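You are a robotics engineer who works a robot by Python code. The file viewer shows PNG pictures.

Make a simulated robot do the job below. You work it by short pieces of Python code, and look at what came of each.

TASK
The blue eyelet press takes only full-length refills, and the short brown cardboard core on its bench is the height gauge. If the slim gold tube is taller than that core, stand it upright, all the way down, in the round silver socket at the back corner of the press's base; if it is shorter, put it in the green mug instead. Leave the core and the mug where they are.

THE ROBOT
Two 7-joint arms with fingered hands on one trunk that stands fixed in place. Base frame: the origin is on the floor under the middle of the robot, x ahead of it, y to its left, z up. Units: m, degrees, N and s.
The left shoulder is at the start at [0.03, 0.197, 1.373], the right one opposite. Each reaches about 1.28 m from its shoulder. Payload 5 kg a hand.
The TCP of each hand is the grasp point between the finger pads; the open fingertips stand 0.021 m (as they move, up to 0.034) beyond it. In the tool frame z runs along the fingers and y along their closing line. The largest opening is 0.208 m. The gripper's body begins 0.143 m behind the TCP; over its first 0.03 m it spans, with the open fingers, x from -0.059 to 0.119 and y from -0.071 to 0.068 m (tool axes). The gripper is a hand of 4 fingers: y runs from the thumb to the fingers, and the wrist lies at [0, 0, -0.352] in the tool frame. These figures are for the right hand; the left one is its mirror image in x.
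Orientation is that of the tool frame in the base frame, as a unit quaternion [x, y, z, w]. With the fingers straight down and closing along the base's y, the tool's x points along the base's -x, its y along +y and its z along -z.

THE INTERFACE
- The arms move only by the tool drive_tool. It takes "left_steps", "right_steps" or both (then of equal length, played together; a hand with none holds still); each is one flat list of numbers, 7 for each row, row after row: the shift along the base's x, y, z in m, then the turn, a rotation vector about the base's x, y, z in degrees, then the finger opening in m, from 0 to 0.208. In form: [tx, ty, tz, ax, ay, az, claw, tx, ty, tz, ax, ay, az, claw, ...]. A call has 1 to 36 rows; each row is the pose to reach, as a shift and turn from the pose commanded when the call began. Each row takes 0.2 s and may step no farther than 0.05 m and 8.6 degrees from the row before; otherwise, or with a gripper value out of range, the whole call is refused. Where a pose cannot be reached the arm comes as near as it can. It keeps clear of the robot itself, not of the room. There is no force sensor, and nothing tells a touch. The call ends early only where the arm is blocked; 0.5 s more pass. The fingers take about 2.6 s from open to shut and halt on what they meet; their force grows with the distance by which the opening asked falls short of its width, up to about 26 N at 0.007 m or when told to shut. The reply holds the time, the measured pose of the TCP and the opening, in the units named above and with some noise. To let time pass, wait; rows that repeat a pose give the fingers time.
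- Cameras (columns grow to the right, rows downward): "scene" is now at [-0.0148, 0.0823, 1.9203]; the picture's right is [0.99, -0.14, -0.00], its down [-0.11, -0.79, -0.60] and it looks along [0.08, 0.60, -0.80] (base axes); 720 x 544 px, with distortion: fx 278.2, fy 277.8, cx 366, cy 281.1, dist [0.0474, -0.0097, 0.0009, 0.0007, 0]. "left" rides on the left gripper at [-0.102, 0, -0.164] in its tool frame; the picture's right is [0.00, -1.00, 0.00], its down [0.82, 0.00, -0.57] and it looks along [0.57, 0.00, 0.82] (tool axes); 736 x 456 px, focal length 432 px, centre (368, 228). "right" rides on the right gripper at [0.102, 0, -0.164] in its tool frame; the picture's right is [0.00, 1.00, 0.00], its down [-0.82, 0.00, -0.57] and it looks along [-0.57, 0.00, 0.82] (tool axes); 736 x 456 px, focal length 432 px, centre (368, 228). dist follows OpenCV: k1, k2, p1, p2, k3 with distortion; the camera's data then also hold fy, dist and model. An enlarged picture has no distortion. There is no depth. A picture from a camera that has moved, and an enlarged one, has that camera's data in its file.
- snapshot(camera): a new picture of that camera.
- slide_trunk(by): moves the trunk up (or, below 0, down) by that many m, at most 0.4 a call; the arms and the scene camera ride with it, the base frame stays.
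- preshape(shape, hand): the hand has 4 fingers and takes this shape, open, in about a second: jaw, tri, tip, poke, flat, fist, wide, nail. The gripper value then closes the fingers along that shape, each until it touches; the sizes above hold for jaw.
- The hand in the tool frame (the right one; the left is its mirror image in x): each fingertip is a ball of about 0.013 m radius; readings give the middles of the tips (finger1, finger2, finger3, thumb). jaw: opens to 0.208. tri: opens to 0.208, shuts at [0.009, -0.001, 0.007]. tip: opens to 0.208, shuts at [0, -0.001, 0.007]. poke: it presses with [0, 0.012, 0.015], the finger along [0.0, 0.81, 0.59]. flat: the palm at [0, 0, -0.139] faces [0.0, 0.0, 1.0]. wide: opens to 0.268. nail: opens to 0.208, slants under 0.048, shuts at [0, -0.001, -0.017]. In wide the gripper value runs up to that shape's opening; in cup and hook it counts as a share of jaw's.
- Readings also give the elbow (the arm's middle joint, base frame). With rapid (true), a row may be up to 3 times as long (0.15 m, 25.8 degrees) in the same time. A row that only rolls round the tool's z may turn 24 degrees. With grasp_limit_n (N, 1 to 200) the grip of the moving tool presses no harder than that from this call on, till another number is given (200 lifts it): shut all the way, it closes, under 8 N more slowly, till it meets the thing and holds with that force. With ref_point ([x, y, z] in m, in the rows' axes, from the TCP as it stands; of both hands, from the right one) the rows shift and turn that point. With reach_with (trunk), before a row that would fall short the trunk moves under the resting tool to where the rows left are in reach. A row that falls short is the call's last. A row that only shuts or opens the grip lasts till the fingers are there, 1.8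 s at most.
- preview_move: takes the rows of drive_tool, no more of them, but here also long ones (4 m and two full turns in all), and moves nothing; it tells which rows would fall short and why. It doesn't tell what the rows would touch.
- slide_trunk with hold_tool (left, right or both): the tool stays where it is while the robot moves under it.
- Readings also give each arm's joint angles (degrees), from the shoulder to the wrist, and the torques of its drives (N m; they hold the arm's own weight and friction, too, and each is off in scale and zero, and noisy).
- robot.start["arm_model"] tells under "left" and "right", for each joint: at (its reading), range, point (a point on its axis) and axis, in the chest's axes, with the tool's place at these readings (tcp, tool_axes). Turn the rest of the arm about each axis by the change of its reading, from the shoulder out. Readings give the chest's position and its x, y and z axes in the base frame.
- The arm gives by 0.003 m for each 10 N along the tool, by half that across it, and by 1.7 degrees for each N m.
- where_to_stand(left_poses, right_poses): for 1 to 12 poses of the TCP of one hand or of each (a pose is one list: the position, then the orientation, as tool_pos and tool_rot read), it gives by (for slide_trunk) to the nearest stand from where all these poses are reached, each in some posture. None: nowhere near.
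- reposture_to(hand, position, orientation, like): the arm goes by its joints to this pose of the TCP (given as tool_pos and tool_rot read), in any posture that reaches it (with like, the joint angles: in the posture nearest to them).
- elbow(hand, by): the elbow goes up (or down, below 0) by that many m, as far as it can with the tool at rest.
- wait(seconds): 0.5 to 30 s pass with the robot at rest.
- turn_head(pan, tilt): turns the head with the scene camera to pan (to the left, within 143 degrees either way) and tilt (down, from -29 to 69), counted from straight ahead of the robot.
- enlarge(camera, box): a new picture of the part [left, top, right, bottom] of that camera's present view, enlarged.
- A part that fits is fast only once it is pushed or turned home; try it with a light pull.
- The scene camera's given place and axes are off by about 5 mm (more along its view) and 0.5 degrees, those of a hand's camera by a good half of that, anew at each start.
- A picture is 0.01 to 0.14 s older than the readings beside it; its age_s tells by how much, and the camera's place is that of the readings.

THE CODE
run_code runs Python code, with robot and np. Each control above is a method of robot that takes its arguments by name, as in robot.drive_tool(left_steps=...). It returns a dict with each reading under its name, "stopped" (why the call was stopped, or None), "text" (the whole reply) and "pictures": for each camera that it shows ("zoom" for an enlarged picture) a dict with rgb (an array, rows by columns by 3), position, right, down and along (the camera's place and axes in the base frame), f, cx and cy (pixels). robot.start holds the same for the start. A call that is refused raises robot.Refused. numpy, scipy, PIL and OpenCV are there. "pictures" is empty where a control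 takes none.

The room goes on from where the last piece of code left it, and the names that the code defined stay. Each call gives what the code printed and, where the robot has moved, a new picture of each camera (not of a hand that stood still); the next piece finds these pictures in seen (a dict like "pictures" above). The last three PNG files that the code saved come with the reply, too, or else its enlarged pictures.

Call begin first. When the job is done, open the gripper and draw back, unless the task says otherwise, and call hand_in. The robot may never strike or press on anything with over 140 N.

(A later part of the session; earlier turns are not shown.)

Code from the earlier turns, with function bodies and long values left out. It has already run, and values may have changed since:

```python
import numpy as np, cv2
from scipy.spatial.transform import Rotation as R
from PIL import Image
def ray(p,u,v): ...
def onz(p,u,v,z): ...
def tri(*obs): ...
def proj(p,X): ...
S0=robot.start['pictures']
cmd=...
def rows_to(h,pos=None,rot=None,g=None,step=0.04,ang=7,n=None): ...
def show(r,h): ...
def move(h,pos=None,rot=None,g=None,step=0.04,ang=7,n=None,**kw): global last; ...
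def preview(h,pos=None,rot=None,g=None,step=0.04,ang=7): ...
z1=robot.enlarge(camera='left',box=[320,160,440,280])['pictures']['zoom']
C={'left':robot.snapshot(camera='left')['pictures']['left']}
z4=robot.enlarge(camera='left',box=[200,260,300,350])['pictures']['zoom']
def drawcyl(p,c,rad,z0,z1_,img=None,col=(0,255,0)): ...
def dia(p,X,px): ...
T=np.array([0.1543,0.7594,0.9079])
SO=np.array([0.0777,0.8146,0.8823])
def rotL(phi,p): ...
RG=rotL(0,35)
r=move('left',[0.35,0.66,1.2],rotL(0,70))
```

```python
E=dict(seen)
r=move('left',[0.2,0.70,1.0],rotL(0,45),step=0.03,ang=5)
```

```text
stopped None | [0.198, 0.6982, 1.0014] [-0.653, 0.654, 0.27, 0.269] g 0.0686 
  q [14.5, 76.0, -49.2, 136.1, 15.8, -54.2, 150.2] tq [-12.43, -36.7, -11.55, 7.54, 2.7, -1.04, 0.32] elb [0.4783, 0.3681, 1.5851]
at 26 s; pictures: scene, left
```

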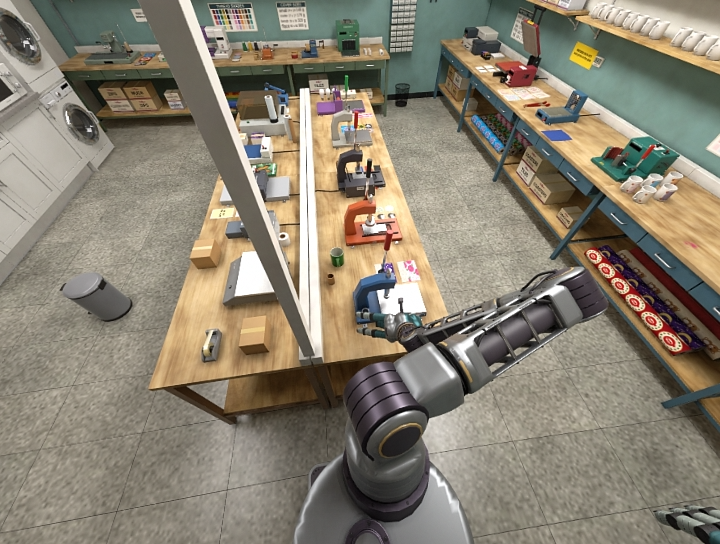

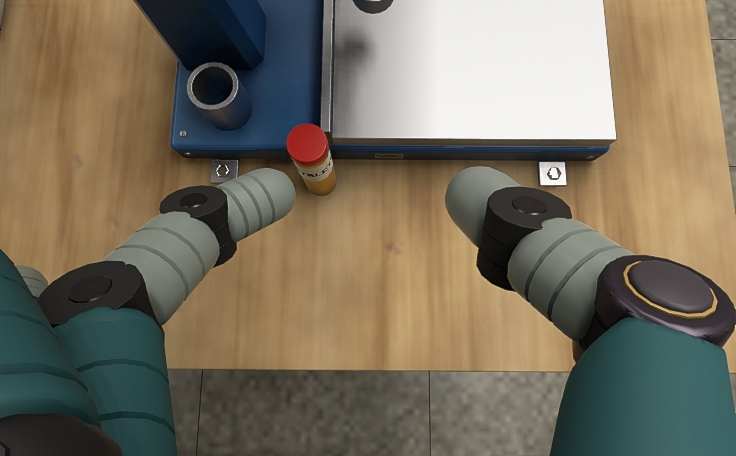

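```python
def zoom_at(cam,X,hw=60,hh=None,base=None):
    base=base or robot.snapshot(camera=cam)['pictures'][cam]
    u,v=proj(base,X); H,W=base['rgb'].shape[:2]
    hh=hh or hw*H/W
    u=np.clip(u,hw,W-hw);v=np.clip(v,hh,H-hh)
    r=robot.enlarge(camera=cam,box=[int(u-hw),int(v-hh),int(u+hw),int(v+hh)])
    z=r['pictures']['zoom']; z['reading']={k:v for k,v in r.items() if k not in('pictures','text')}
    return z
M=(T+SO)/2
F1=zoom_at('left',M,110)
r=move('left',[0.154,0.715,0.96],RG,step=0.03,ang=5)
F2=zoom_at('left',M,120)
print(F2['reading'])
r=move('left',[0.078,0.715,0.96],RG,step=0.03,ang=5)
F3=zoom_at('left',M,120)
for n,f in (('f1',F1),('f2',F2),('f3',F3)): Image.fromarray(f['rgb']).save(n+'.png')
```

```text
stopped None | [0.1511, 0.7128, 0.9619] [0.628, -0.626, -0.328, -0.326] g 0.0686 
  q [20.6, 87.8, -43.9, 131.2, 30.5, -66.3, 148.5] tq [-11.72, -34.26, -10.2, 10.41, 3.63, -1.45, 0.3] elb [0.4679, 0.3762, 1.4687]
{'stopped': None, '3.06 times; it has an f, cx and cy of its own': ''}
stopped None | [0.0738, 0.7145, 0.9608] [-0.627, 0.627, 0.327, 0.327] g 0.0686 
  q [30.6, 90.4, -44.3, 132.4, 25.4, -76.8, 150.4] tq [-9.05, -32.94, -10.48, 9.56, 3.76, -1.29, 0.39] elb [0.4248, 0.4388, 1.4306]
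at 29 s; pictures: scene, left, f1.png, f2.png, f3.png
```

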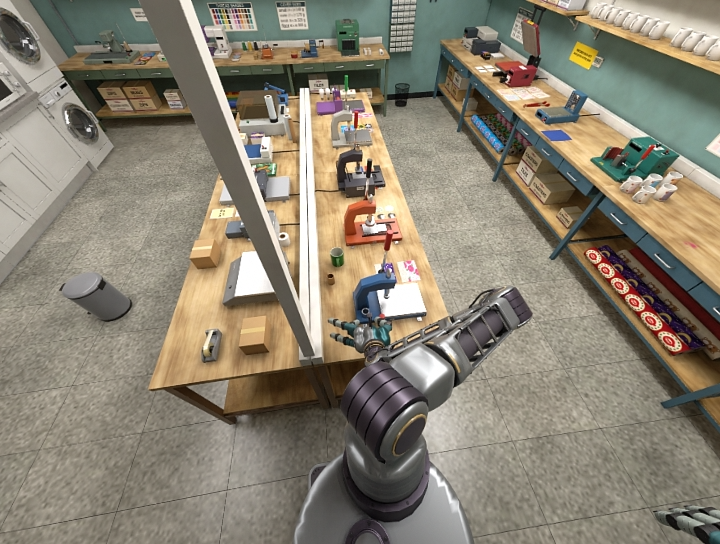

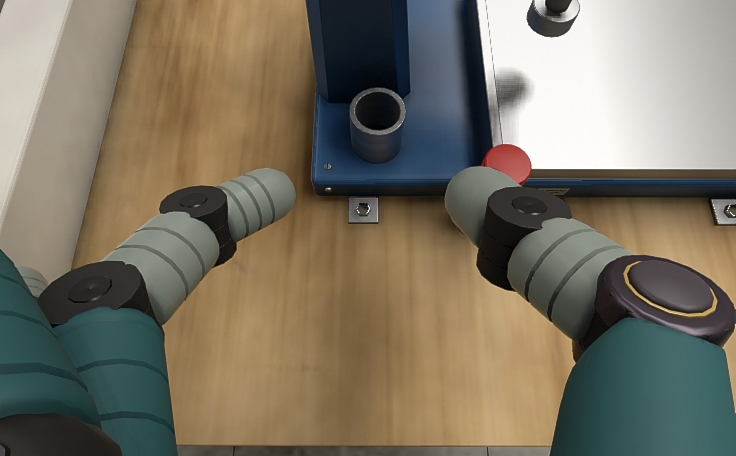

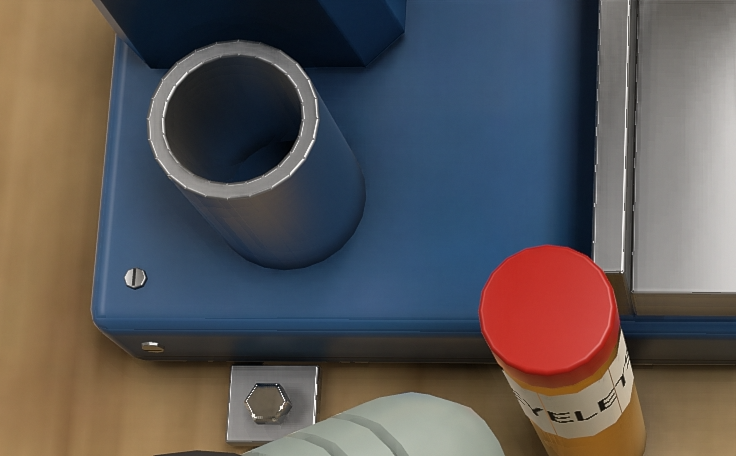

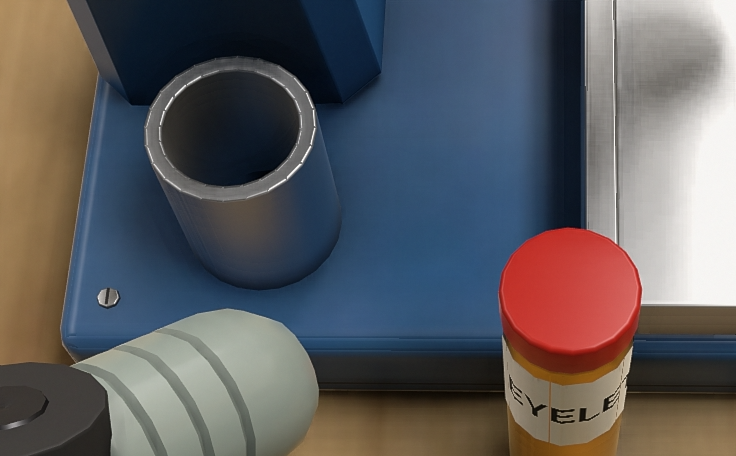

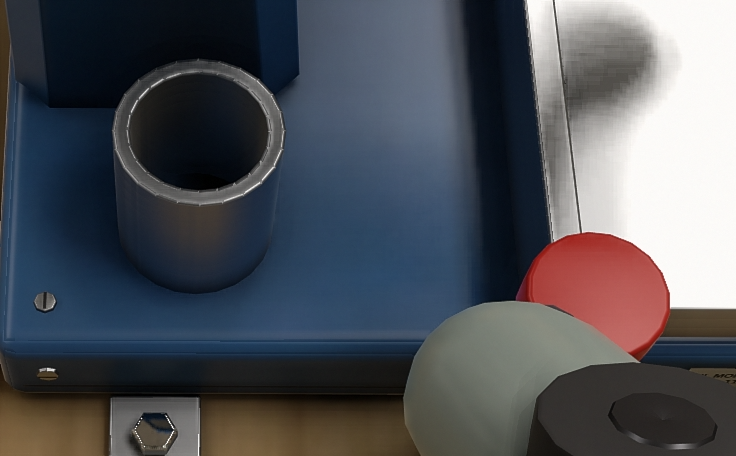

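```python
from scipy.optimize import least_squares
obs={'sock':[(F1,233.5,119),(F2,230.5,128.5),(F3,198.5,132),(z1,282.5,318.5),(z4,258,361),(S0['left'],304,25)],
'cap':[(F1,549,310.5),(F2,570.5,291),(F3,598.5,296),(z1,419,201),(z4,356,268),(C['left'],263.5,222)],
'screw':[(F1,135,278),(F2,108,297),(F3,45,301),(z1,333,331),(z4,355,349),(S0['left'],336,61)]}
for k,o in obs.items(): print(k,tri(*o),tri(*o[:3]))
def corr(p,e):
    Rm=np.c_[p['right'],p['down'],p['along']]
    q=dict(p);q['position']=p['position']+Rm@e[:3];R2=Rm@R.from_rotvec(e[3:6]).as_matrix()
    q['right'],q['down'],q['along']=R2.T;return q
def res(x):
    out=[]
    for i,(k,o) in enumerate(obs.items()):
        X=x[6+3*i:9+3*i]
        for p,u,v in o:
            q=corr(p,x[:6]);d=(X-q['position'])@q['along']
            out+=list((proj(q,X)-[u,v])*d/p['f']/(0.0005+0.001*d))
    return np.r_[out,x[:3]/0.002,x[3:6]/0.004]
x0=np.r_[np.zeros(6),SO,T,[0.041,0.791,0.843]]
sol=least_squares(res,x0);ec=sol.x[:6];print(ec,np.degrees(ec[3:]),sol.x[6:].reshape(-1,3),np.sqrt(np.mean(sol.fun**2)))
print(np.sqrt(np.diag(np.linalg.inv(sol.jac.T@sol.jac))))
SO2,T2=sol.x[6:9],sol.x[9:12]
for p,a,b,c in ((F1,171,138,138),(F2,173,140,143)):
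    q=corr(p,ec);print(dia(q,SO2,a),dia(q,SO2,b),dia(q,T2,c))
```

```text
sock (array([0.0812, 0.8151, 0.888 ]), [0.0016, 0.0025, 0.0015, 0.0022, 0.0034, 0.0027]) (array([0.0808, 0.8187, 0.8852]), [0.0006, 0.001, 0.0004])
cap (array([0.1575, 0.7602, 0.9129]), [0.0016, 0.0024, 0.0018, 0.0013, 0.0028, 0.0026]) (array([0.1576, 0.7631, 0.911 ]), [0.0005, 0.0008, 0.0004])
screw (array([0.044 , 0.7933, 0.8486]), [0.0016, 0.0027, 0.0016, 0.0026, 0.0032, 0.0031]) (array([0.0433, 0.7969, 0.8453]), [0.0007, 0.001, 0.0004])
[-0.001  -0.0003 -0.0021 -0.0025 -0.0033 -0.0028] [-0.1436 -0.1875 -0.1609] [[0.0785 0.8175 0.887 ]
 [0.1555 0.7622 0.9126]
 [0.0409 0.7954 0.8473]] 0.5813365466359288
[0.0012 0.0011 0.0016 0.0021 0.0019 0.0022 0.0009 0.001  0.002  0.0009
 0.001  0.0018 0.001  0.001  0.0022]
0.038925272704053375 0.0314133779716922 0.028073513052550673
0.03948212813586347 0.03195085513884905 0.027979389059397616
at 29 s; pictures: none, as the robot has not moved
```

```python
def meas(h,n=4):
    ps=[];qs=[]
    for i in range(n):
        rr=robot.wait(seconds=0.5);ps.append(rr[h+'_tool_pos']);qs.append(rr[h+'_tool_rot'])
    return np.mean(ps,0),R.from_quat(qs).mean(),np.std(ps,0)
off=np.array([-0.003,-0.002,0.0015])
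G=np.array([0.1543,0.7565,0.892])
r=move('left',[G[0]-off[0],0.715,0.955],step=0.03)
r=move('left',G-off+[0,-0.03,0.02],step=0.02)
r=move('left',G-off,step=0.01)
print(meas('left'))
G1=robot.enlarge(camera='left',box=[228,110,508,284])['pictures']['zoom']
im=drawcyl(corr(G1,ec),T2,0.014,T2[2]-0.011,T2[2]);im=drawcyl(corr(G1,ec),T2,0.013,0.815,0.888,im,(255,255,0))
Image.fromarray(im).save('g1.png')
```

```text
stopped None | [0.1528, 0.7116, 0.9577] [0.628, -0.626, -0.328, -0.326] g 0.0686 
  q [23.5, 86.1, -41.2, 130.0, 31.1, -68.0, 144.5] tq [-11.32, -35.44, -10.21, 8.86, 3.51, -1.57, 0.54] elb [0.4573, 0.4012, 1.4786]
stopped None | [0.1535, 0.7262, 0.9154] [-0.627, 0.627, 0.327, 0.327] g 0.0686 
  q [26.0, 89.5, -40.7, 123.8, 32.3, -66.5, 143.2] tq [-11.37, -35.04, -10.29, 8.46, 3.5, -1.6, 0.14] elb [0.4477, 0.4064, 1.4437]
stopped None | [0.1532, 0.7561, 0.8931] [-0.626, 0.628, 0.327, 0.327] g 0.0686 
  q [28.4, 90.1, -42.3, 119.2, 30.6, -64.0, 142.3] tq [-10.26, -36.68, -10.2, 8.76, 3.39, -1.6, 0.14] elb [0.4379, 0.4259, 1.4351]
(array([0.153 , 0.7562, 0.8929]), Rotation.from_matrix(array([[-0.0025, -1.    ,  0.0013],
                            [-0.5723,  0.0025,  0.82  ],
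                            [-0.82  ,  0.0013, -0.5723]])), array([0., 0., 0.]))
at 35 s; pictures: scene, left, g1.png
```

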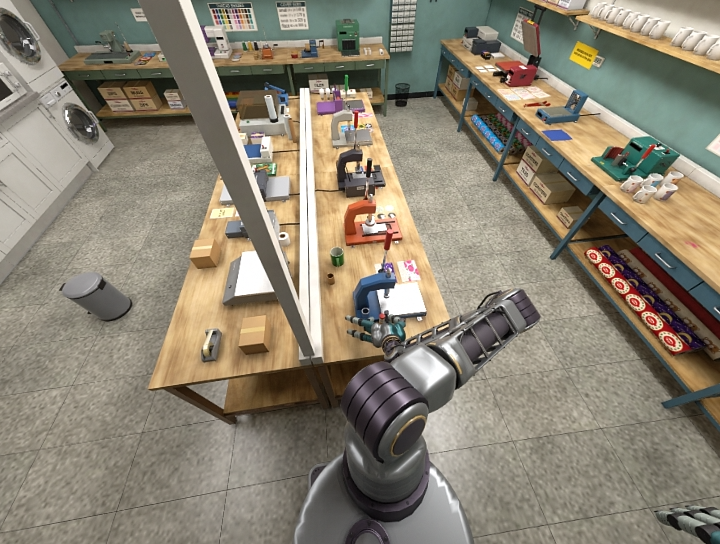

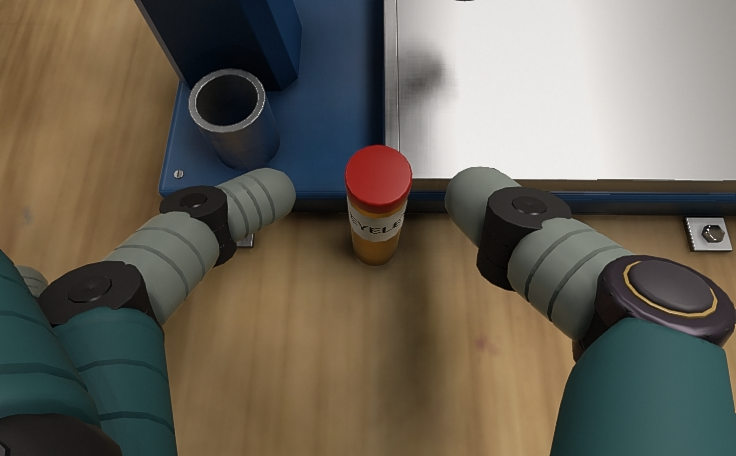

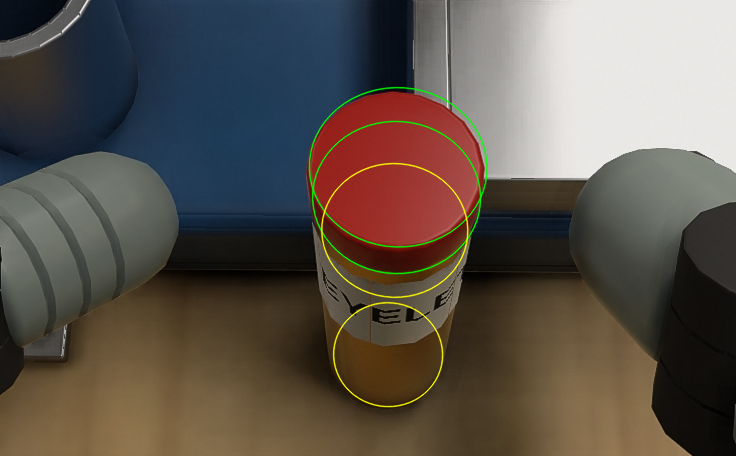

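```python
def tips(r,h='left'):
    Rm=R.from_quat(r[h+'_tool_rot']);return np.array(r[h+'_tool_pos'])+Rm.apply(r[h+'_fingertips'])
def drawtips(p,r,im):
    for X in tips(r)[[1,3]]:
        u,v=proj(p,X);rad=0.013*p['f']/((X-p['position'])@p['along'])
        cv2.circle(im,(int(u),int(v)),int(rad),(0,255,255),1,cv2.LINE_AA);cv2.circle(im,(int(u),int(v)),2,(0,255,255),-1)
    return im
r=move('left',cmd['left'][0]+[0.003,-0.0005,0],g=0.045,n=3)
r=robot.wait(seconds=0.5)
print(tips(r),r['left_fingertips'])
G2=robot.enlarge(camera='left',box=[228,110,508,284])['pictures']['zoom']
q=corr(G2,ec)
im=drawcyl(q,T2,0.014,T2[2]-0.011,T2[2]);im=drawcyl(q,T2,0.013,0.815,0.888,im,(255,255,0));im=drawtips(q,r,im)
Image.fromarray(im).save('g2.png')
```

```text
stopped None | [0.1552, 0.7572, 0.8923] [-0.626, 0.628, 0.327, 0.327] g 0.0455 
  q [28.2, 89.9, -42.2, 119.1, 30.7, -63.6, 142.0] tq [-10.58, -37.4, -10.38, 7.61, 3.37, -1.8, 0.61] elb [0.4352, 0.4226, 1.4352]
[[-0.0025  0.767   0.9308]
 [ 0.1206  0.7643  0.8874]
 [-0.0062  0.7222  0.8717]
 [ 0.1917  0.7623  0.8888]] [[-0.0369, 0.1575, -0.0143], [0.0, 0.0343, 0.0085], [0.0373, 0.161, -0.0172], [-0.0002, -0.0368, 0.0062]]
at 36 s; pictures: scene, left, g2.png
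```

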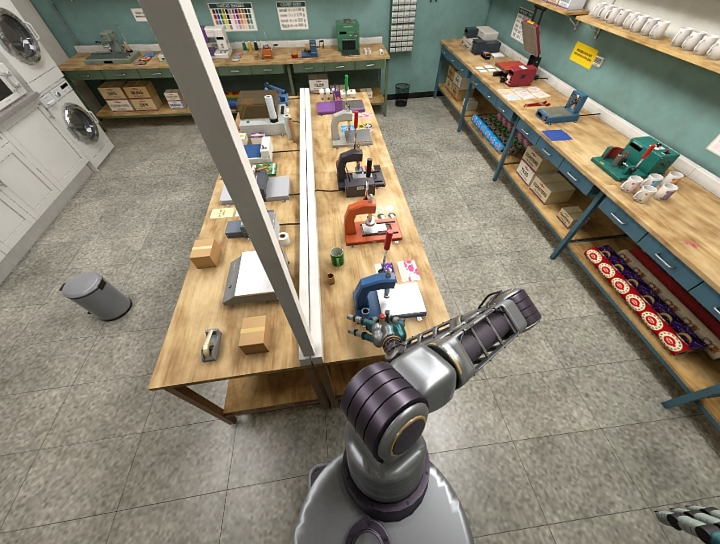

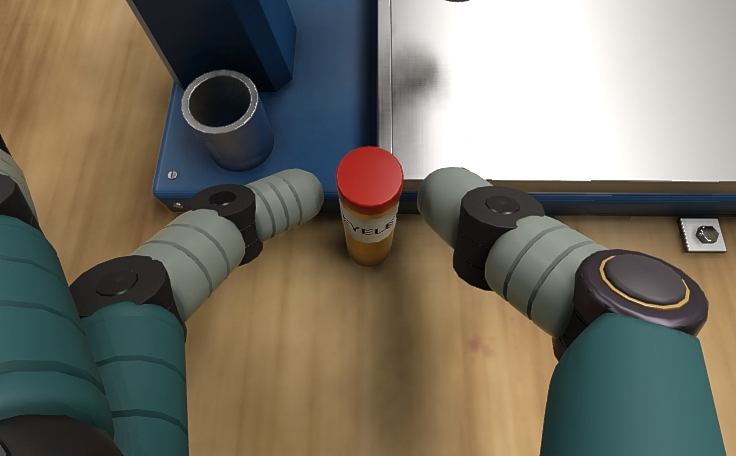

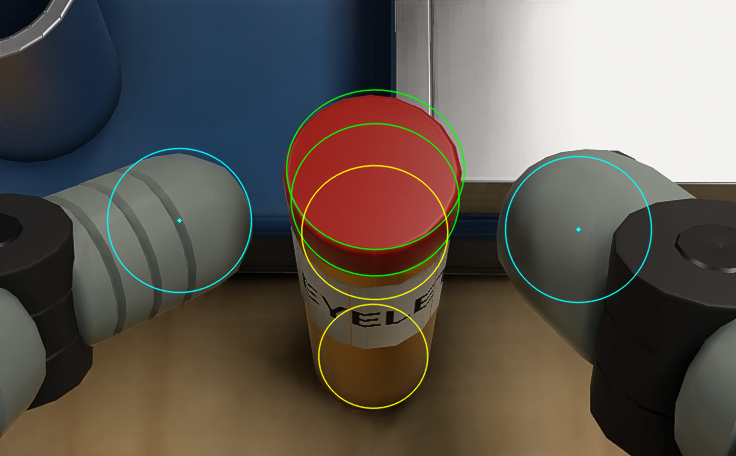

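```python
r=move('left',cmd['left'][0]+[0,-0.0018,0],n=2)
r=move('left',g=0.034,n=2)
r=move('left',g=0.0,n=4,grasp_limit_n=7)
print(r['left_fingertips'])
r=move('left',g=0.0,n=2,grasp_limit_n=14)
print(r['left_fingertips'],tips(r))
G3=robot.enlarge(camera='left',box=[228,110,508,284])['pictures']['zoom']
q=corr(G3,ec)
im=drawcyl(q,T2,0.014,T2[2]-0.011,T2[2]);im=drawcyl(q,T2,0.013,0.815,0.888,im,(255,255,0));im=drawtips(q,r,im)
Image.fromarray(im).save('g3.png')
```

```text
stopped None | [0.1564, 0.7554, 0.8913] [-0.627, 0.628, 0.327, 0.326] g 0.0447 
  q [28.1, 90.0, -42.0, 119.1, 31.0, -63.7, 141.9] tq [-11.79, -36.45, -10.38, 7.9, 3.35, -1.81, 0.37] elb [0.44, 0.4227, 1.4355]
stopped None | [0.1564, 0.7555, 0.8914] [-0.626, 0.628, 0.327, 0.327] g 0.0339 
  q [28.2, 90.0, -42.0, 119.1, 31.0, -63.7, 141.9] tq [-13.26, -37.64, -10.04, 6.91, 3.35, -1.71, 0.29] elb [0.44, 0.4227, 1.4355]
stopped None | [0.1563, 0.7555, 0.8915] [-0.626, 0.628, 0.327, 0.327] g 0.0239 
  q [28.2, 90.0, -42.0, 119.1, 30.9, -63.7, 142.0] tq [-11.64, -36.95, -10.57, 8.85, 3.32, -1.97, 0.42] elb [0.44, 0.4227, 1.4355]
[[-0.0366, 0.131, 0.0027], [0.0006, 0.0239, 0.008], [0.0368, 0.1309, 0.0031], [-0.0001, -0.0269, 0.0053]]
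stopped None | [0.1563, 0.7555, 0.8915] [-0.626, 0.628, 0.327, 0.327] g 0.0232 
  q [28.2, 90.0, -42.0, 119.1, 30.9, -63.7, 141.9] tq [-11.49, -37.73, -11.14, 9.41, 3.35, -1.83, 0.55] elb [0.44, 0.4227, 1.4355]
[[-0.0371, 0.1243, 0.0057], [0.0, 0.0229, 0.0076], [0.0369, 0.1257, 0.0062], [0.0006, -0.0257, 0.005]] [[0.0321 0.7817 0.9188]
 [0.1334 0.7618 0.8872]
 [0.0305 0.7398 0.8579]
 [0.182  0.7592 0.8881]]
at 41 s; pictures: scene, left, g3.png
```

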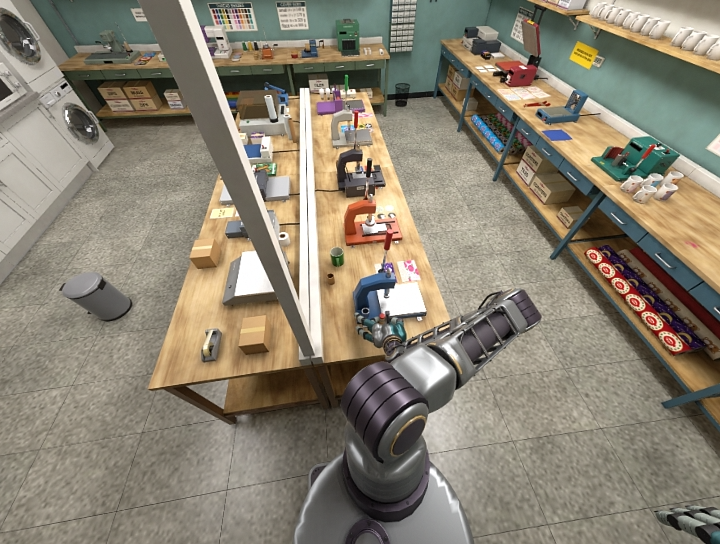

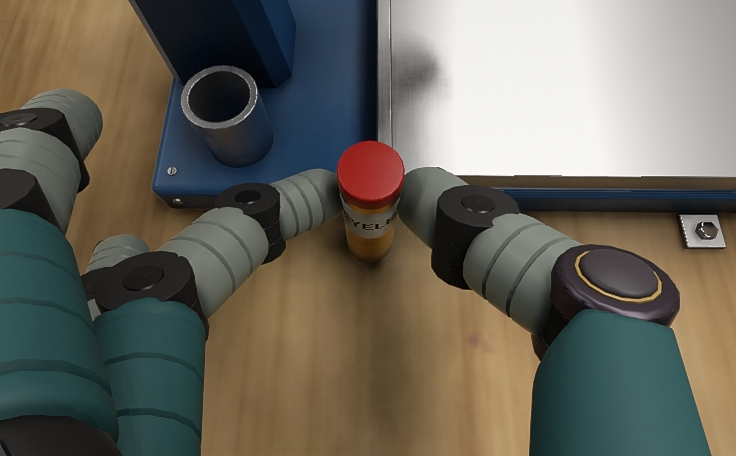

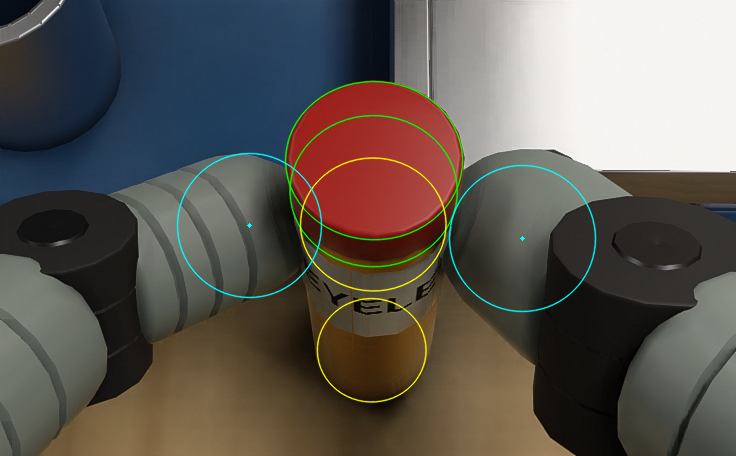

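```python
grasp_cmd=cmd['left'][0].copy(); grasp_read=np.array(r['left_tool_pos'])
r=move('left',grasp_cmd+[0,0,0.02],step=0.005)
r=move('left',grasp_cmd+[0,0,0.09],step=0.01)
print(r['left_fingertips'])
G4=robot.enlarge(camera='left',box=[228,110,508,284])['pictures']['zoom']
d=np.array(r['left_tool_pos'])-grasp_read
q=corr(G4,ec)
im=drawcyl(q,T2+d,0.014,T2[2]-0.011+d[2],T2[2]+d[2]);im=drawcyl(q,T2+d,0.013,0.815+d[2],0.888+d[2],im,(255,255,0))
Image.fromarray(im).save('g4.png')
```

```text
stopped None | [0.1571, 0.7548, 0.9121] [-0.627, 0.628, 0.327, 0.326] g 0.0232 
  q [27.2, 88.3, -42.7, 121.6, 29.9, -64.0, 142.7] tq [-12.2, -38.17, -10.95, 9.25, 3.32, -1.6, 0.13] elb [0.442, 0.4205, 1.4513]
stopped None | [0.158, 0.7535, 0.9807] [-0.628, 0.628, 0.326, 0.325] g 0.0232 
  q [24.5, 81.8, -45.2, 129.4, 25.9, -64.9, 143.7] tq [-11.55, -37.18, -10.66, 7.36, 3.73, -1.71, 0.46] elb [0.4514, 0.4222, 1.5154]
[[-0.0371, 0.1243, 0.0057], [0.0, 0.0229, 0.0076], [0.0369, 0.1257, 0.0062], [0.0006, -0.0257, 0.005]]
at 45 s; pictures: scene, left, g4.png
```

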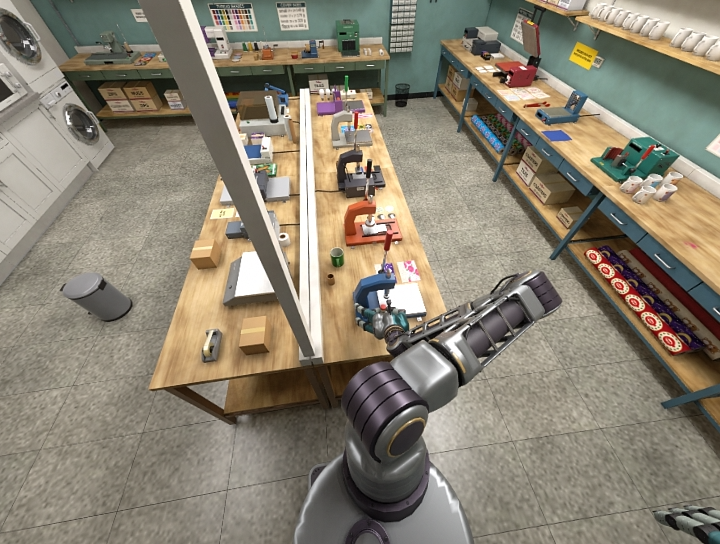

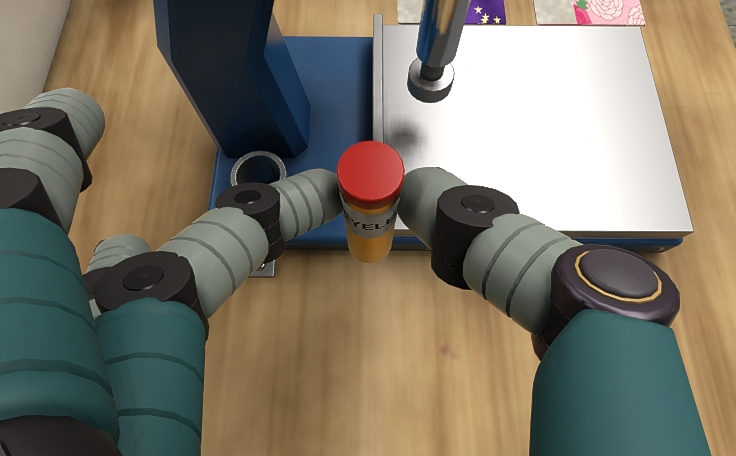

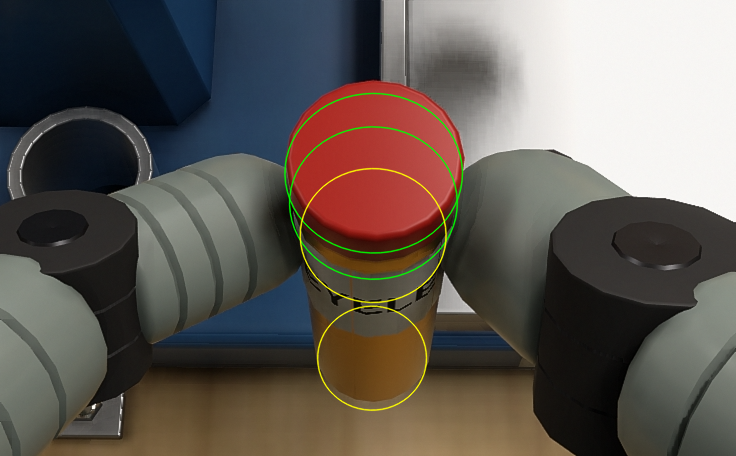

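```python
q3=corr(G3,ec);Rc=np.c_[q3['right'],q3['down'],q3['along']]
foot_c=Rc.T@(np.array([T2[0],T2[1],0.815])-q3['position']); top_c=Rc.T@(T2-q3['position'])
tgt=grasp_cmd+np.r_[(SO2-T2)[:2],0.09]
r=move('left',[tgt[0],grasp_cmd[1]+0.015,tgt[2]],step=0.012)
H0=robot.enlarge(camera='left',box=[228,110,508,284])['pictures']['zoom']
r=move('left',tgt+[0,0,-0.004],step=0.008)
r=robot.wait(seconds=0.6);show(r,'left')
def overlay(p):
    q=corr(p,ec);Rc=np.c_[q['right'],q['down'],q['along']]
    ft=q['position']+Rc@foot_c;tp=q['position']+Rc@top_c
    print('foot',ft,'top',tp,'socket',SO2)
    im=drawcyl(q,SO2,0.0197,SO2[2],SO2[2]);im=drawcyl(q,SO2,0.0158,SO2[2],SO2[2],im)
    im=drawcyl(q,ft,0.013,ft[2],ft[2],im,(255,255,0))
    return im
H1=robot.enlarge(camera='left',box=[278,180,468,298])['pictures']['zoom']
Image.fromarray(H0['rgb']).save('h0.png')
Image.fromarray(H1['rgb']).save('h1.png');Image.fromarray(overlay(H1)).save('h1o.png')
```

```text
stopped None | [0.0809, 0.7701, 0.9818] [-0.627, 0.628, 0.326, 0.326] g 0.0232 
  q [32.6, 84.3, -48.3, 130.5, 18.9, -72.7, 148.0] tq [-8.54, -37.41, -11.44, 8.61, 3.88, -1.63, 0.33] elb [0.4122, 0.4684, 1.4704]
stopped None | [0.0808, 0.8112, 0.9775] [-0.627, 0.628, 0.327, 0.325] g 0.0232 
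  q [34.2, 83.1, -50.9, 126.4, 15.8, -69.0, 147.8] tq [-9.57, -38.07, -13.2, 7.9, 3.82, -1.46, 0.31] elb [0.408, 0.4864, 1.4776]
stopped None | [0.0808, 0.8107, 0.9775] [-0.627, 0.627, 0.327, 0.326] g 0.0232 
  q [34.2, 83.1, -50.9, 126.4, 15.9, -68.9, 147.8] tq [-7.83, -36.74, -12.29, 8.35, 3.96, -1.48, 0.46] elb [0.408, 0.4864, 1.4776]
foot [0.0799 0.8179 0.9005] top [0.08   0.8181 0.9981] socket [0.0785 0.8175 0.887 ]
at 49 s; pictures: scene, left, h0.png, h1.png, h1o.png
```

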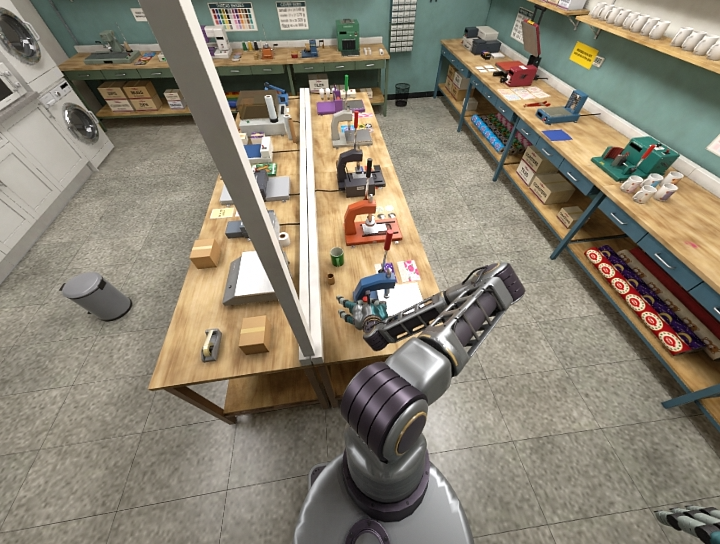

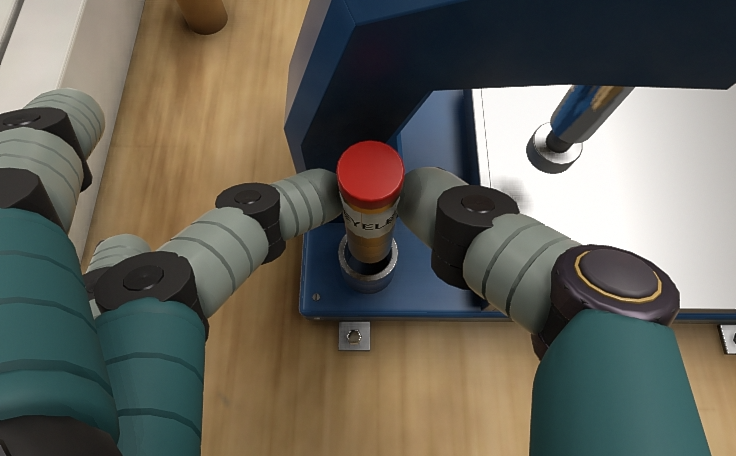

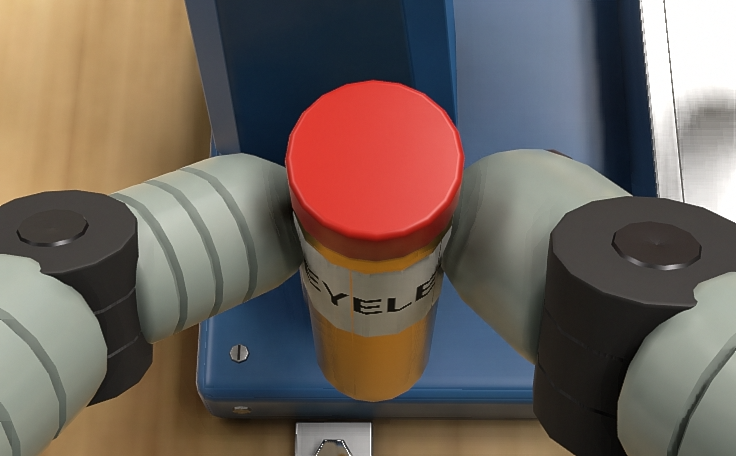

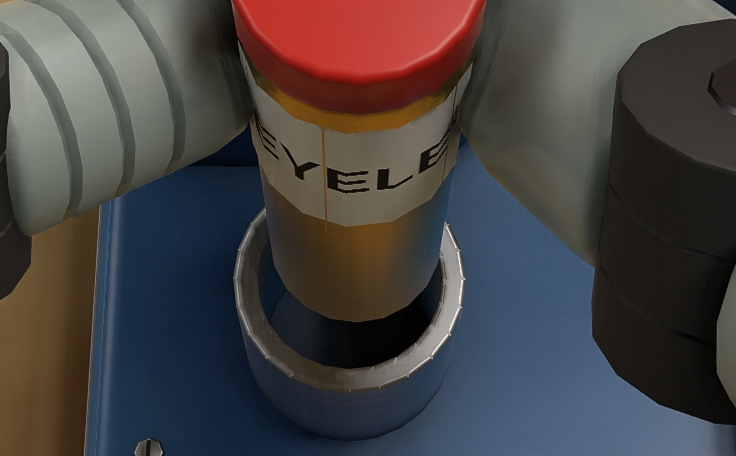

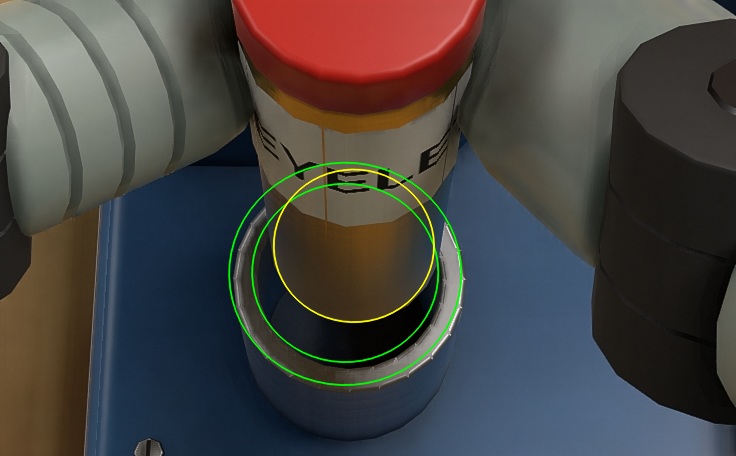

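```python
r=move('left',cmd['left'][0]+[-0.0008,-0.0014,-0.010],step=0.004)
r=robot.wait(seconds=0.6);show(r,'left')
H2=robot.enlarge(camera='left',box=[278,180,468,298])['pictures']['zoom']
Image.fromarray(H2['rgb']).save('h2.png');Image.fromarray(overlay(H2)).save('h2o.png')
```

```text
stopped None | [0.0796, 0.809, 0.9686] [-0.627, 0.627, 0.328, 0.326] g 0.0232 
  q [34.8, 84.1, -50.2, 125.4, 16.8, -69.1, 147.4] tq [-9.22, -39.06, -13.16, 7.42, 3.85, -1.5, 0.17] elb [0.4045, 0.4877, 1.4717]
stopped None | [0.0799, 0.8087, 0.9687] [-0.626, 0.628, 0.327, 0.327] g 0.0232 
  q [34.7, 84.0, -50.2, 125.5, 16.7, -69.0, 147.4] tq [-9.82, -39.7, -13.29, 7.17, 3.77, -1.53, 0.47] elb [0.4036, 0.4839, 1.4728]
foot [0.0779 0.8174 0.8903] top [0.0778 0.8175 0.9879] socket [0.0785 0.8175 0.887 ]
at 51 s; pictures: scene, left, h2.png, h2o.png
```

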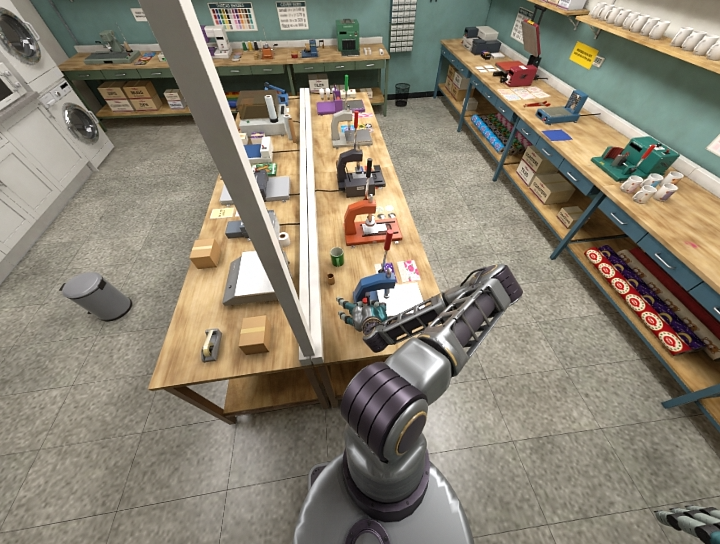

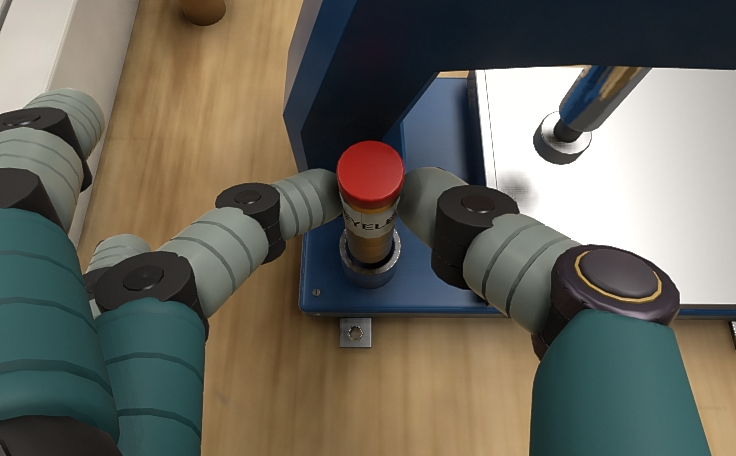

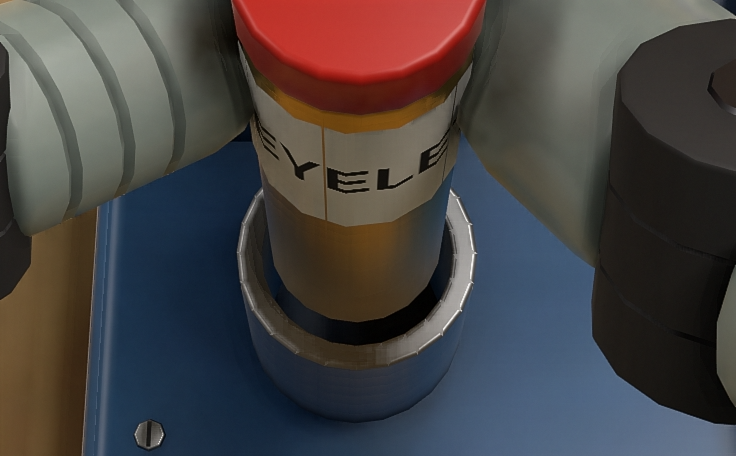

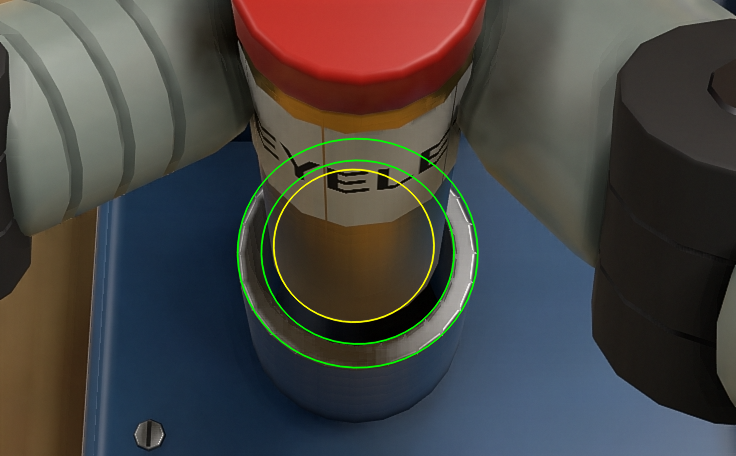

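```python
def capinfo():
    p=robot.enlarge(camera='left',box=[288,120,458,290])['pictures']['zoom']
    a=p['rgb'].astype(int);m=(a[...,0]>1.9*a[...,1])&(a[...,0]>1.9*a[...,2])&(a[...,0]>50)&(np.abs(a[...,1]-a[...,2])<18)
    n,l,st,ce=cv2.connectedComponentsWithStats(m.astype(np.uint8));i=1+np.argmax(st[1:,4])
    return st[i],ce[i].round(1),p
print(capinfo()[:2])
for dz in (0.008,0.012,0.012):
    r=move('left',cmd['left'][0]+[0.0001,0,-dz],step=0.003)
    st,ce,p=capinfo();print(st,ce)
    if dz==0.008: ref=ce
    if np.linalg.norm(ce-ref)>4: print('moved');break
H3=robot.enlarge(camera='left',box=[278,150,468,268])['pictures']['zoom']
Image.fromarray(H3['rgb']).save('h3.png');Image.fromarray(overlay(H3)).save('h3o.png')
```

```text
(array([  269,    55,   184,   185, 26653], dtype=int32), array([360.6, 146.3]))
stopped None | [0.0805, 0.8072, 0.961] [-0.626, 0.628, 0.327, 0.327] g 0.0231 
  q [35.1, 84.6, -49.7, 124.7, 17.3, -69.0, 147.1] tq [-9.18, -37.83, -12.6, 9.01, 3.9, -1.58, 0.2] elb [0.4001, 0.4891, 1.467]
[  261    55   184   186 26730] [352.9 146.5]
stopped None | [0.0806, 0.8083, 0.9473] [-0.626, 0.628, 0.327, 0.327] g 0.0231 
  q [35.5, 85.9, -49.2, 123.1, 18.2, -68.7, 147.0] tq [-8.7, -38.69, -14.2, 9.51, 3.57, -1.42, 0.3] elb [0.4026, 0.4852, 1.4505]
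[  261    55   184   186 26746] [352.7 146.5]
stopped None | [0.0798, 0.8086, 0.9365] [-0.627, 0.627, 0.327, 0.326] g 0.0231 
  q [36.0, 86.7, -48.5, 121.8, 18.9, -68.4, 146.5] tq [-7.95, -38.1, -12.27, 8.42, 3.86, -1.36, 0.36] elb [0.3977, 0.4902, 1.4441]
[  261    55   184   186 26757] [352.7 146.6]
foot [0.0778 0.8169 0.8582] top [0.0779 0.817  0.9559] socket [0.0785 0.8175 0.887 ]
at 54 s; pictures: scene, left, h3.png, h3o.png
```

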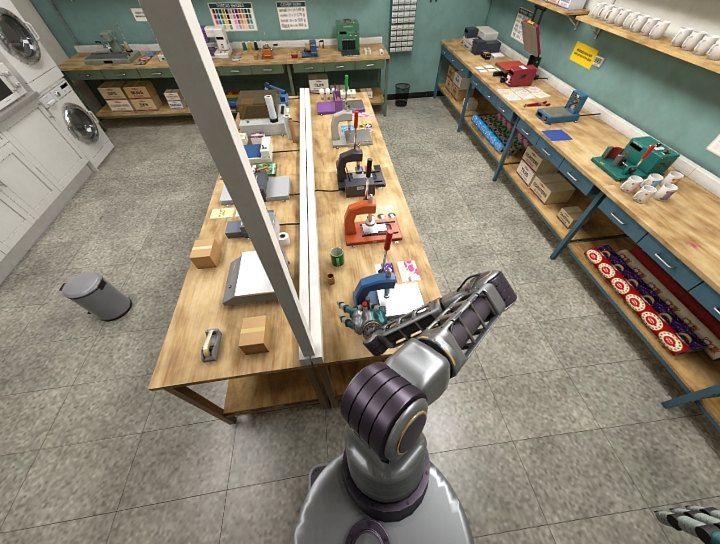

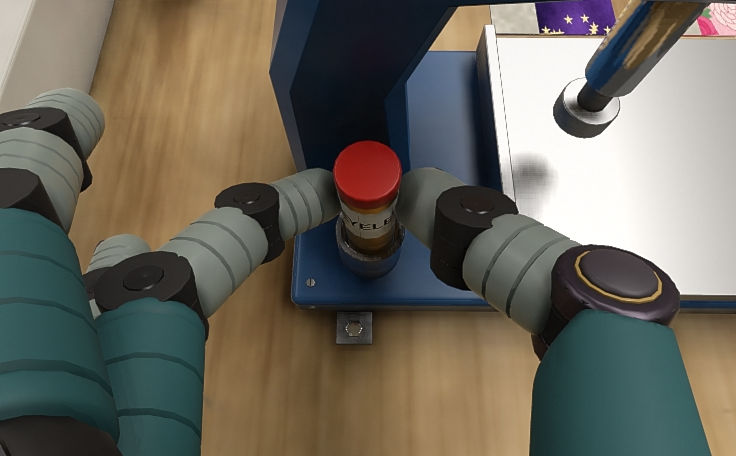

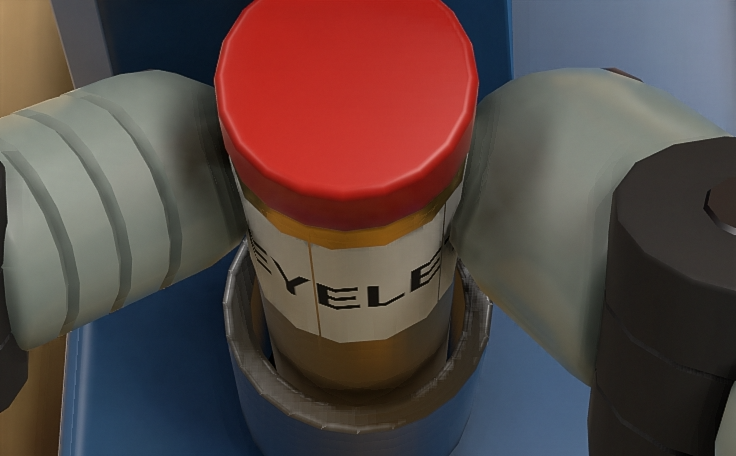

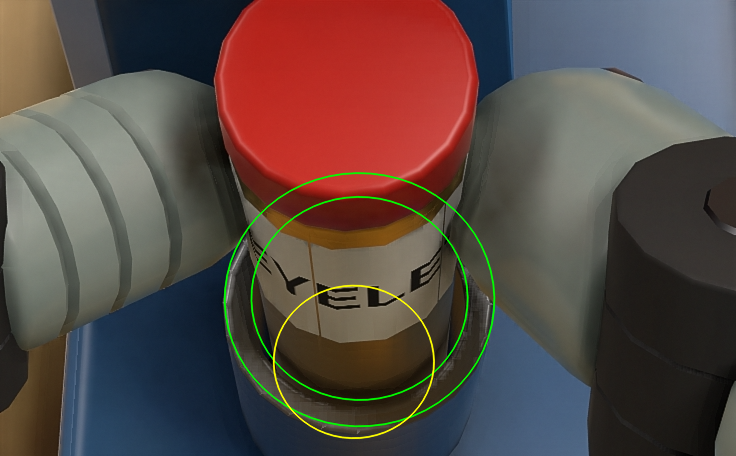

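```python
st,ref,p=capinfo()
for dz in (0.004,0.003,0.002,0.002,0.002,0.002):
    r=move('left',cmd['left'][0]+[0,0,-dz],step=0.002)
    st,ce,p=capinfo();print('   ',cmd['left'][0],st,ce,r['left_fingertips'][1::2])
    if np.linalg.norm(ce-ref)>2.5: print('moved');break
H4=robot.enlarge(camera='left',box=[278,150,468,268])['pictures']['zoom']
Image.fromarray(H4['rgb']).save('h4.png');Image.fromarray(overlay(H4)).save('h4o.png')
```

```text
stopped None | [0.0802, 0.8094, 0.9325] [-0.627, 0.627, 0.327, 0.326] g 0.0225 
  q [36.0, 87.3, -48.6, 121.3, 19.1, -68.2, 146.8] tq [-8.61, -37.94, -13.2, 8.81, 3.86, -1.71, 0.28] elb [0.3995, 0.4807, 1.4409]
    [0.0828 0.81   0.9305] [  265    54   185   186 26669] [357.4 145.8] [[0.0001, 0.0228, 0.0088], [0.0006, -0.0257, 0.005]]
moved
foot [0.0779 0.8175 0.854 ] top [0.078  0.8175 0.9516] socket [0.0785 0.8175 0.887 ]
at 55 s; pictures: scene, left, h4.png, h4o.png
```

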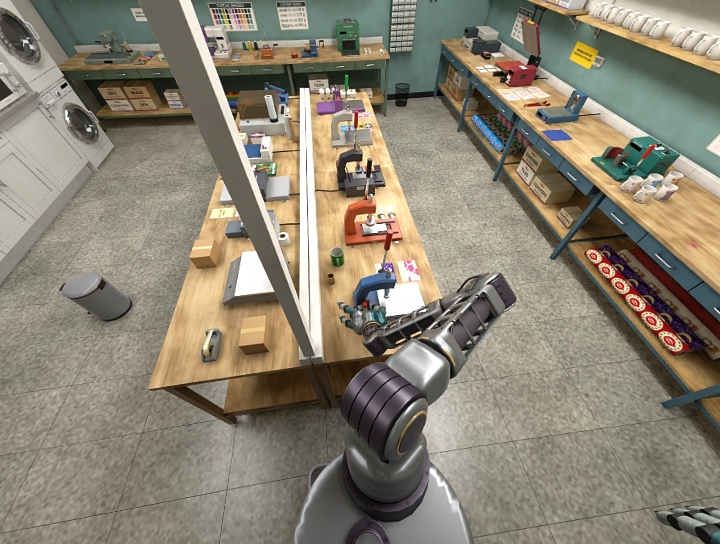

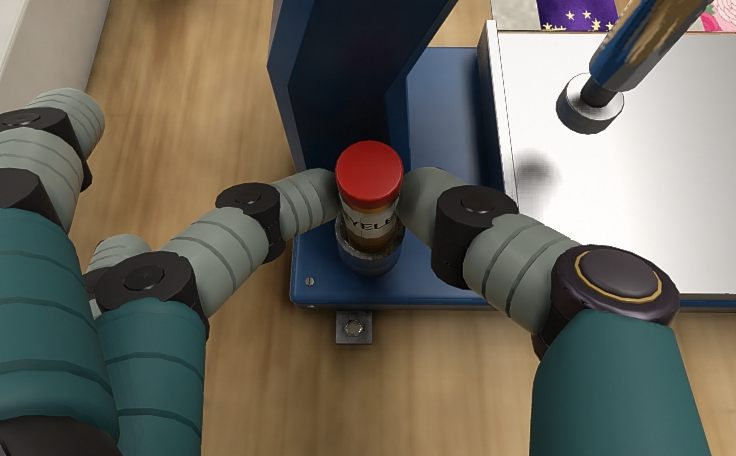

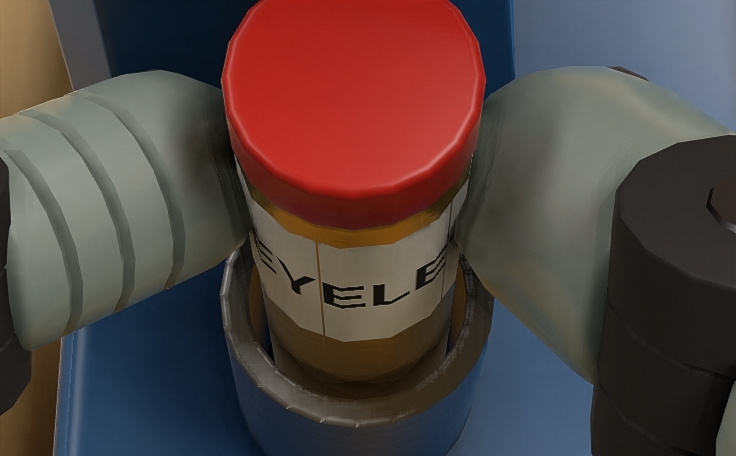

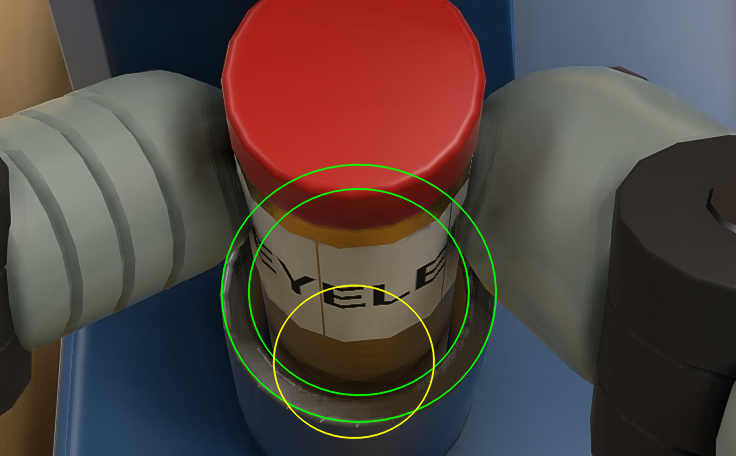

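```python
st,ref,p=capinfo()
for dz in (0.003,0.002,0.002,0.002,0.002,0.002):
    r=move('left',cmd['left'][0]+[0,0,-dz],step=0.002)
    st,ce,p=capinfo();print('   ',cmd['left'][0],st,ce,r['left_fingertips'][1::2])
    tq=r['left_joint torques']
    if abs(ce[1]-ref[1])>2.5 or abs(tq[5]+1.5)>0.6 or abs(tq[4]-3.85)>0.7: print('contact');break
H4=robot.enlarge(camera='left',box=[278,150,468,268])['pictures']['zoom']
Image.fromarray(overlay(H4)).save('h4o.png')
```

```text
stopped None | [0.0801, 0.8093, 0.9284] [-0.627, 0.627, 0.327, 0.326] g 0.0225 
  q [36.1, 87.5, -48.5, 120.9, 19.4, -68.0, 146.6] tq [-8.66, -38.5, -14.42, 7.82, 3.96, -1.53, 0.3] elb [0.3994, 0.4853, 1.4375]
    [0.0828 0.81   0.9275] [  266    54   184   186 26659] [357.5 145.9] [[0.0001, 0.0228, 0.0088], [0.0006, -0.0257, 0.005]]
stopped None | [0.0791, 0.8082, 0.9274] [-0.626, 0.628, 0.327, 0.327] g 0.0225 
  q [36.2, 87.7, -48.3, 120.8, 19.5, -68.1, 146.6] tq [-9.02, -37.68, -13.29, 7.86, 3.69, -1.71, 0.44] elb [0.3983, 0.4853, 1.4342]
    [0.0828 0.81   0.9255] [  266    54   184   186 26656] [357.4 145.9] [[0.0001, 0.0228, 0.0088], [0.0006, -0.0257, 0.005]]
stopped None | [0.0799, 0.8087, 0.9251] [-0.626, 0.628, 0.327, 0.327] g 0.0224 
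  q [36.3, 87.8, -48.2, 120.5, 19.7, -68.0, 146.4] tq [-8.62, -38.38, -12.81, 7.94, 3.71, -1.52, 0.23] elb [0.3951, 0.4829, 1.4346]
    [0.0828 0.81   0.9235] [  266    54   184   186 26661] [357.4 145.9] [[0.0001, 0.0228, 0.0088], [0.0006, -0.0257, 0.005]]
stopped None | [0.0792, 0.8095, 0.9227] [-0.627, 0.627, 0.328, 0.326] g 0.0224 
  q [36.4, 88.0, -48.1, 120.2, 19.8, -67.9, 146.3] tq [-8.52, -38.39, -12.3, 6.68, 3.95, -1.91, 0.41] elb [0.3948, 0.4854, 1.436]
    [0.0828 0.81   0.9215] [  266    54   184   186 26660] [357.4 145.8] [[0.0001, 0.0228, 0.0088], [0.0006, -0.0257, 0.005]]
stopped None | [0.0811, 0.8096, 0.9209] [-0.626, 0.628, 0.327, 0.327] g 0.0224 
  q [36.4, 88.1, -48.0, 120.0, 19.9, -67.9, 146.2] tq [-6.88, -36.82, -11.47, 7.69, 3.29, -1.19, 0.32] elb [0.398, 0.4834, 1.4313]
    [0.0828 0.81   0.9195] [  266    54   184   185 26686] [357.7 145.3] [[0.0001, 0.0228, 0.0088], [0.0006, -0.0257, 0.005]]
stopped None | [0.0807, 0.8098, 0.9207] [0.627, -0.627, -0.328, -0.327] g 0.0224 
  q [36.6, 88.1, -48.0, 119.9, 19.9, -68.0, 146.2] tq [-5.85, -36.94, -11.73, 7.1, 2.69, -0.39, 0.36] elb [0.3977, 0.4891, 1.4339]
    [0.0828 0.81   0.9175] [  266    53   185   185 26725] [358.1 144.4] [[0.0001, 0.0228, 0.0088], [0.0006, -0.0257, 0.005]]
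contact
foot [0.0784 0.8178 0.843 ] top [0.0784 0.8174 0.9407] socket [0.0785 0.8175 0.887 ]
at 59 s; pictures: scene, left, h4o.png
```

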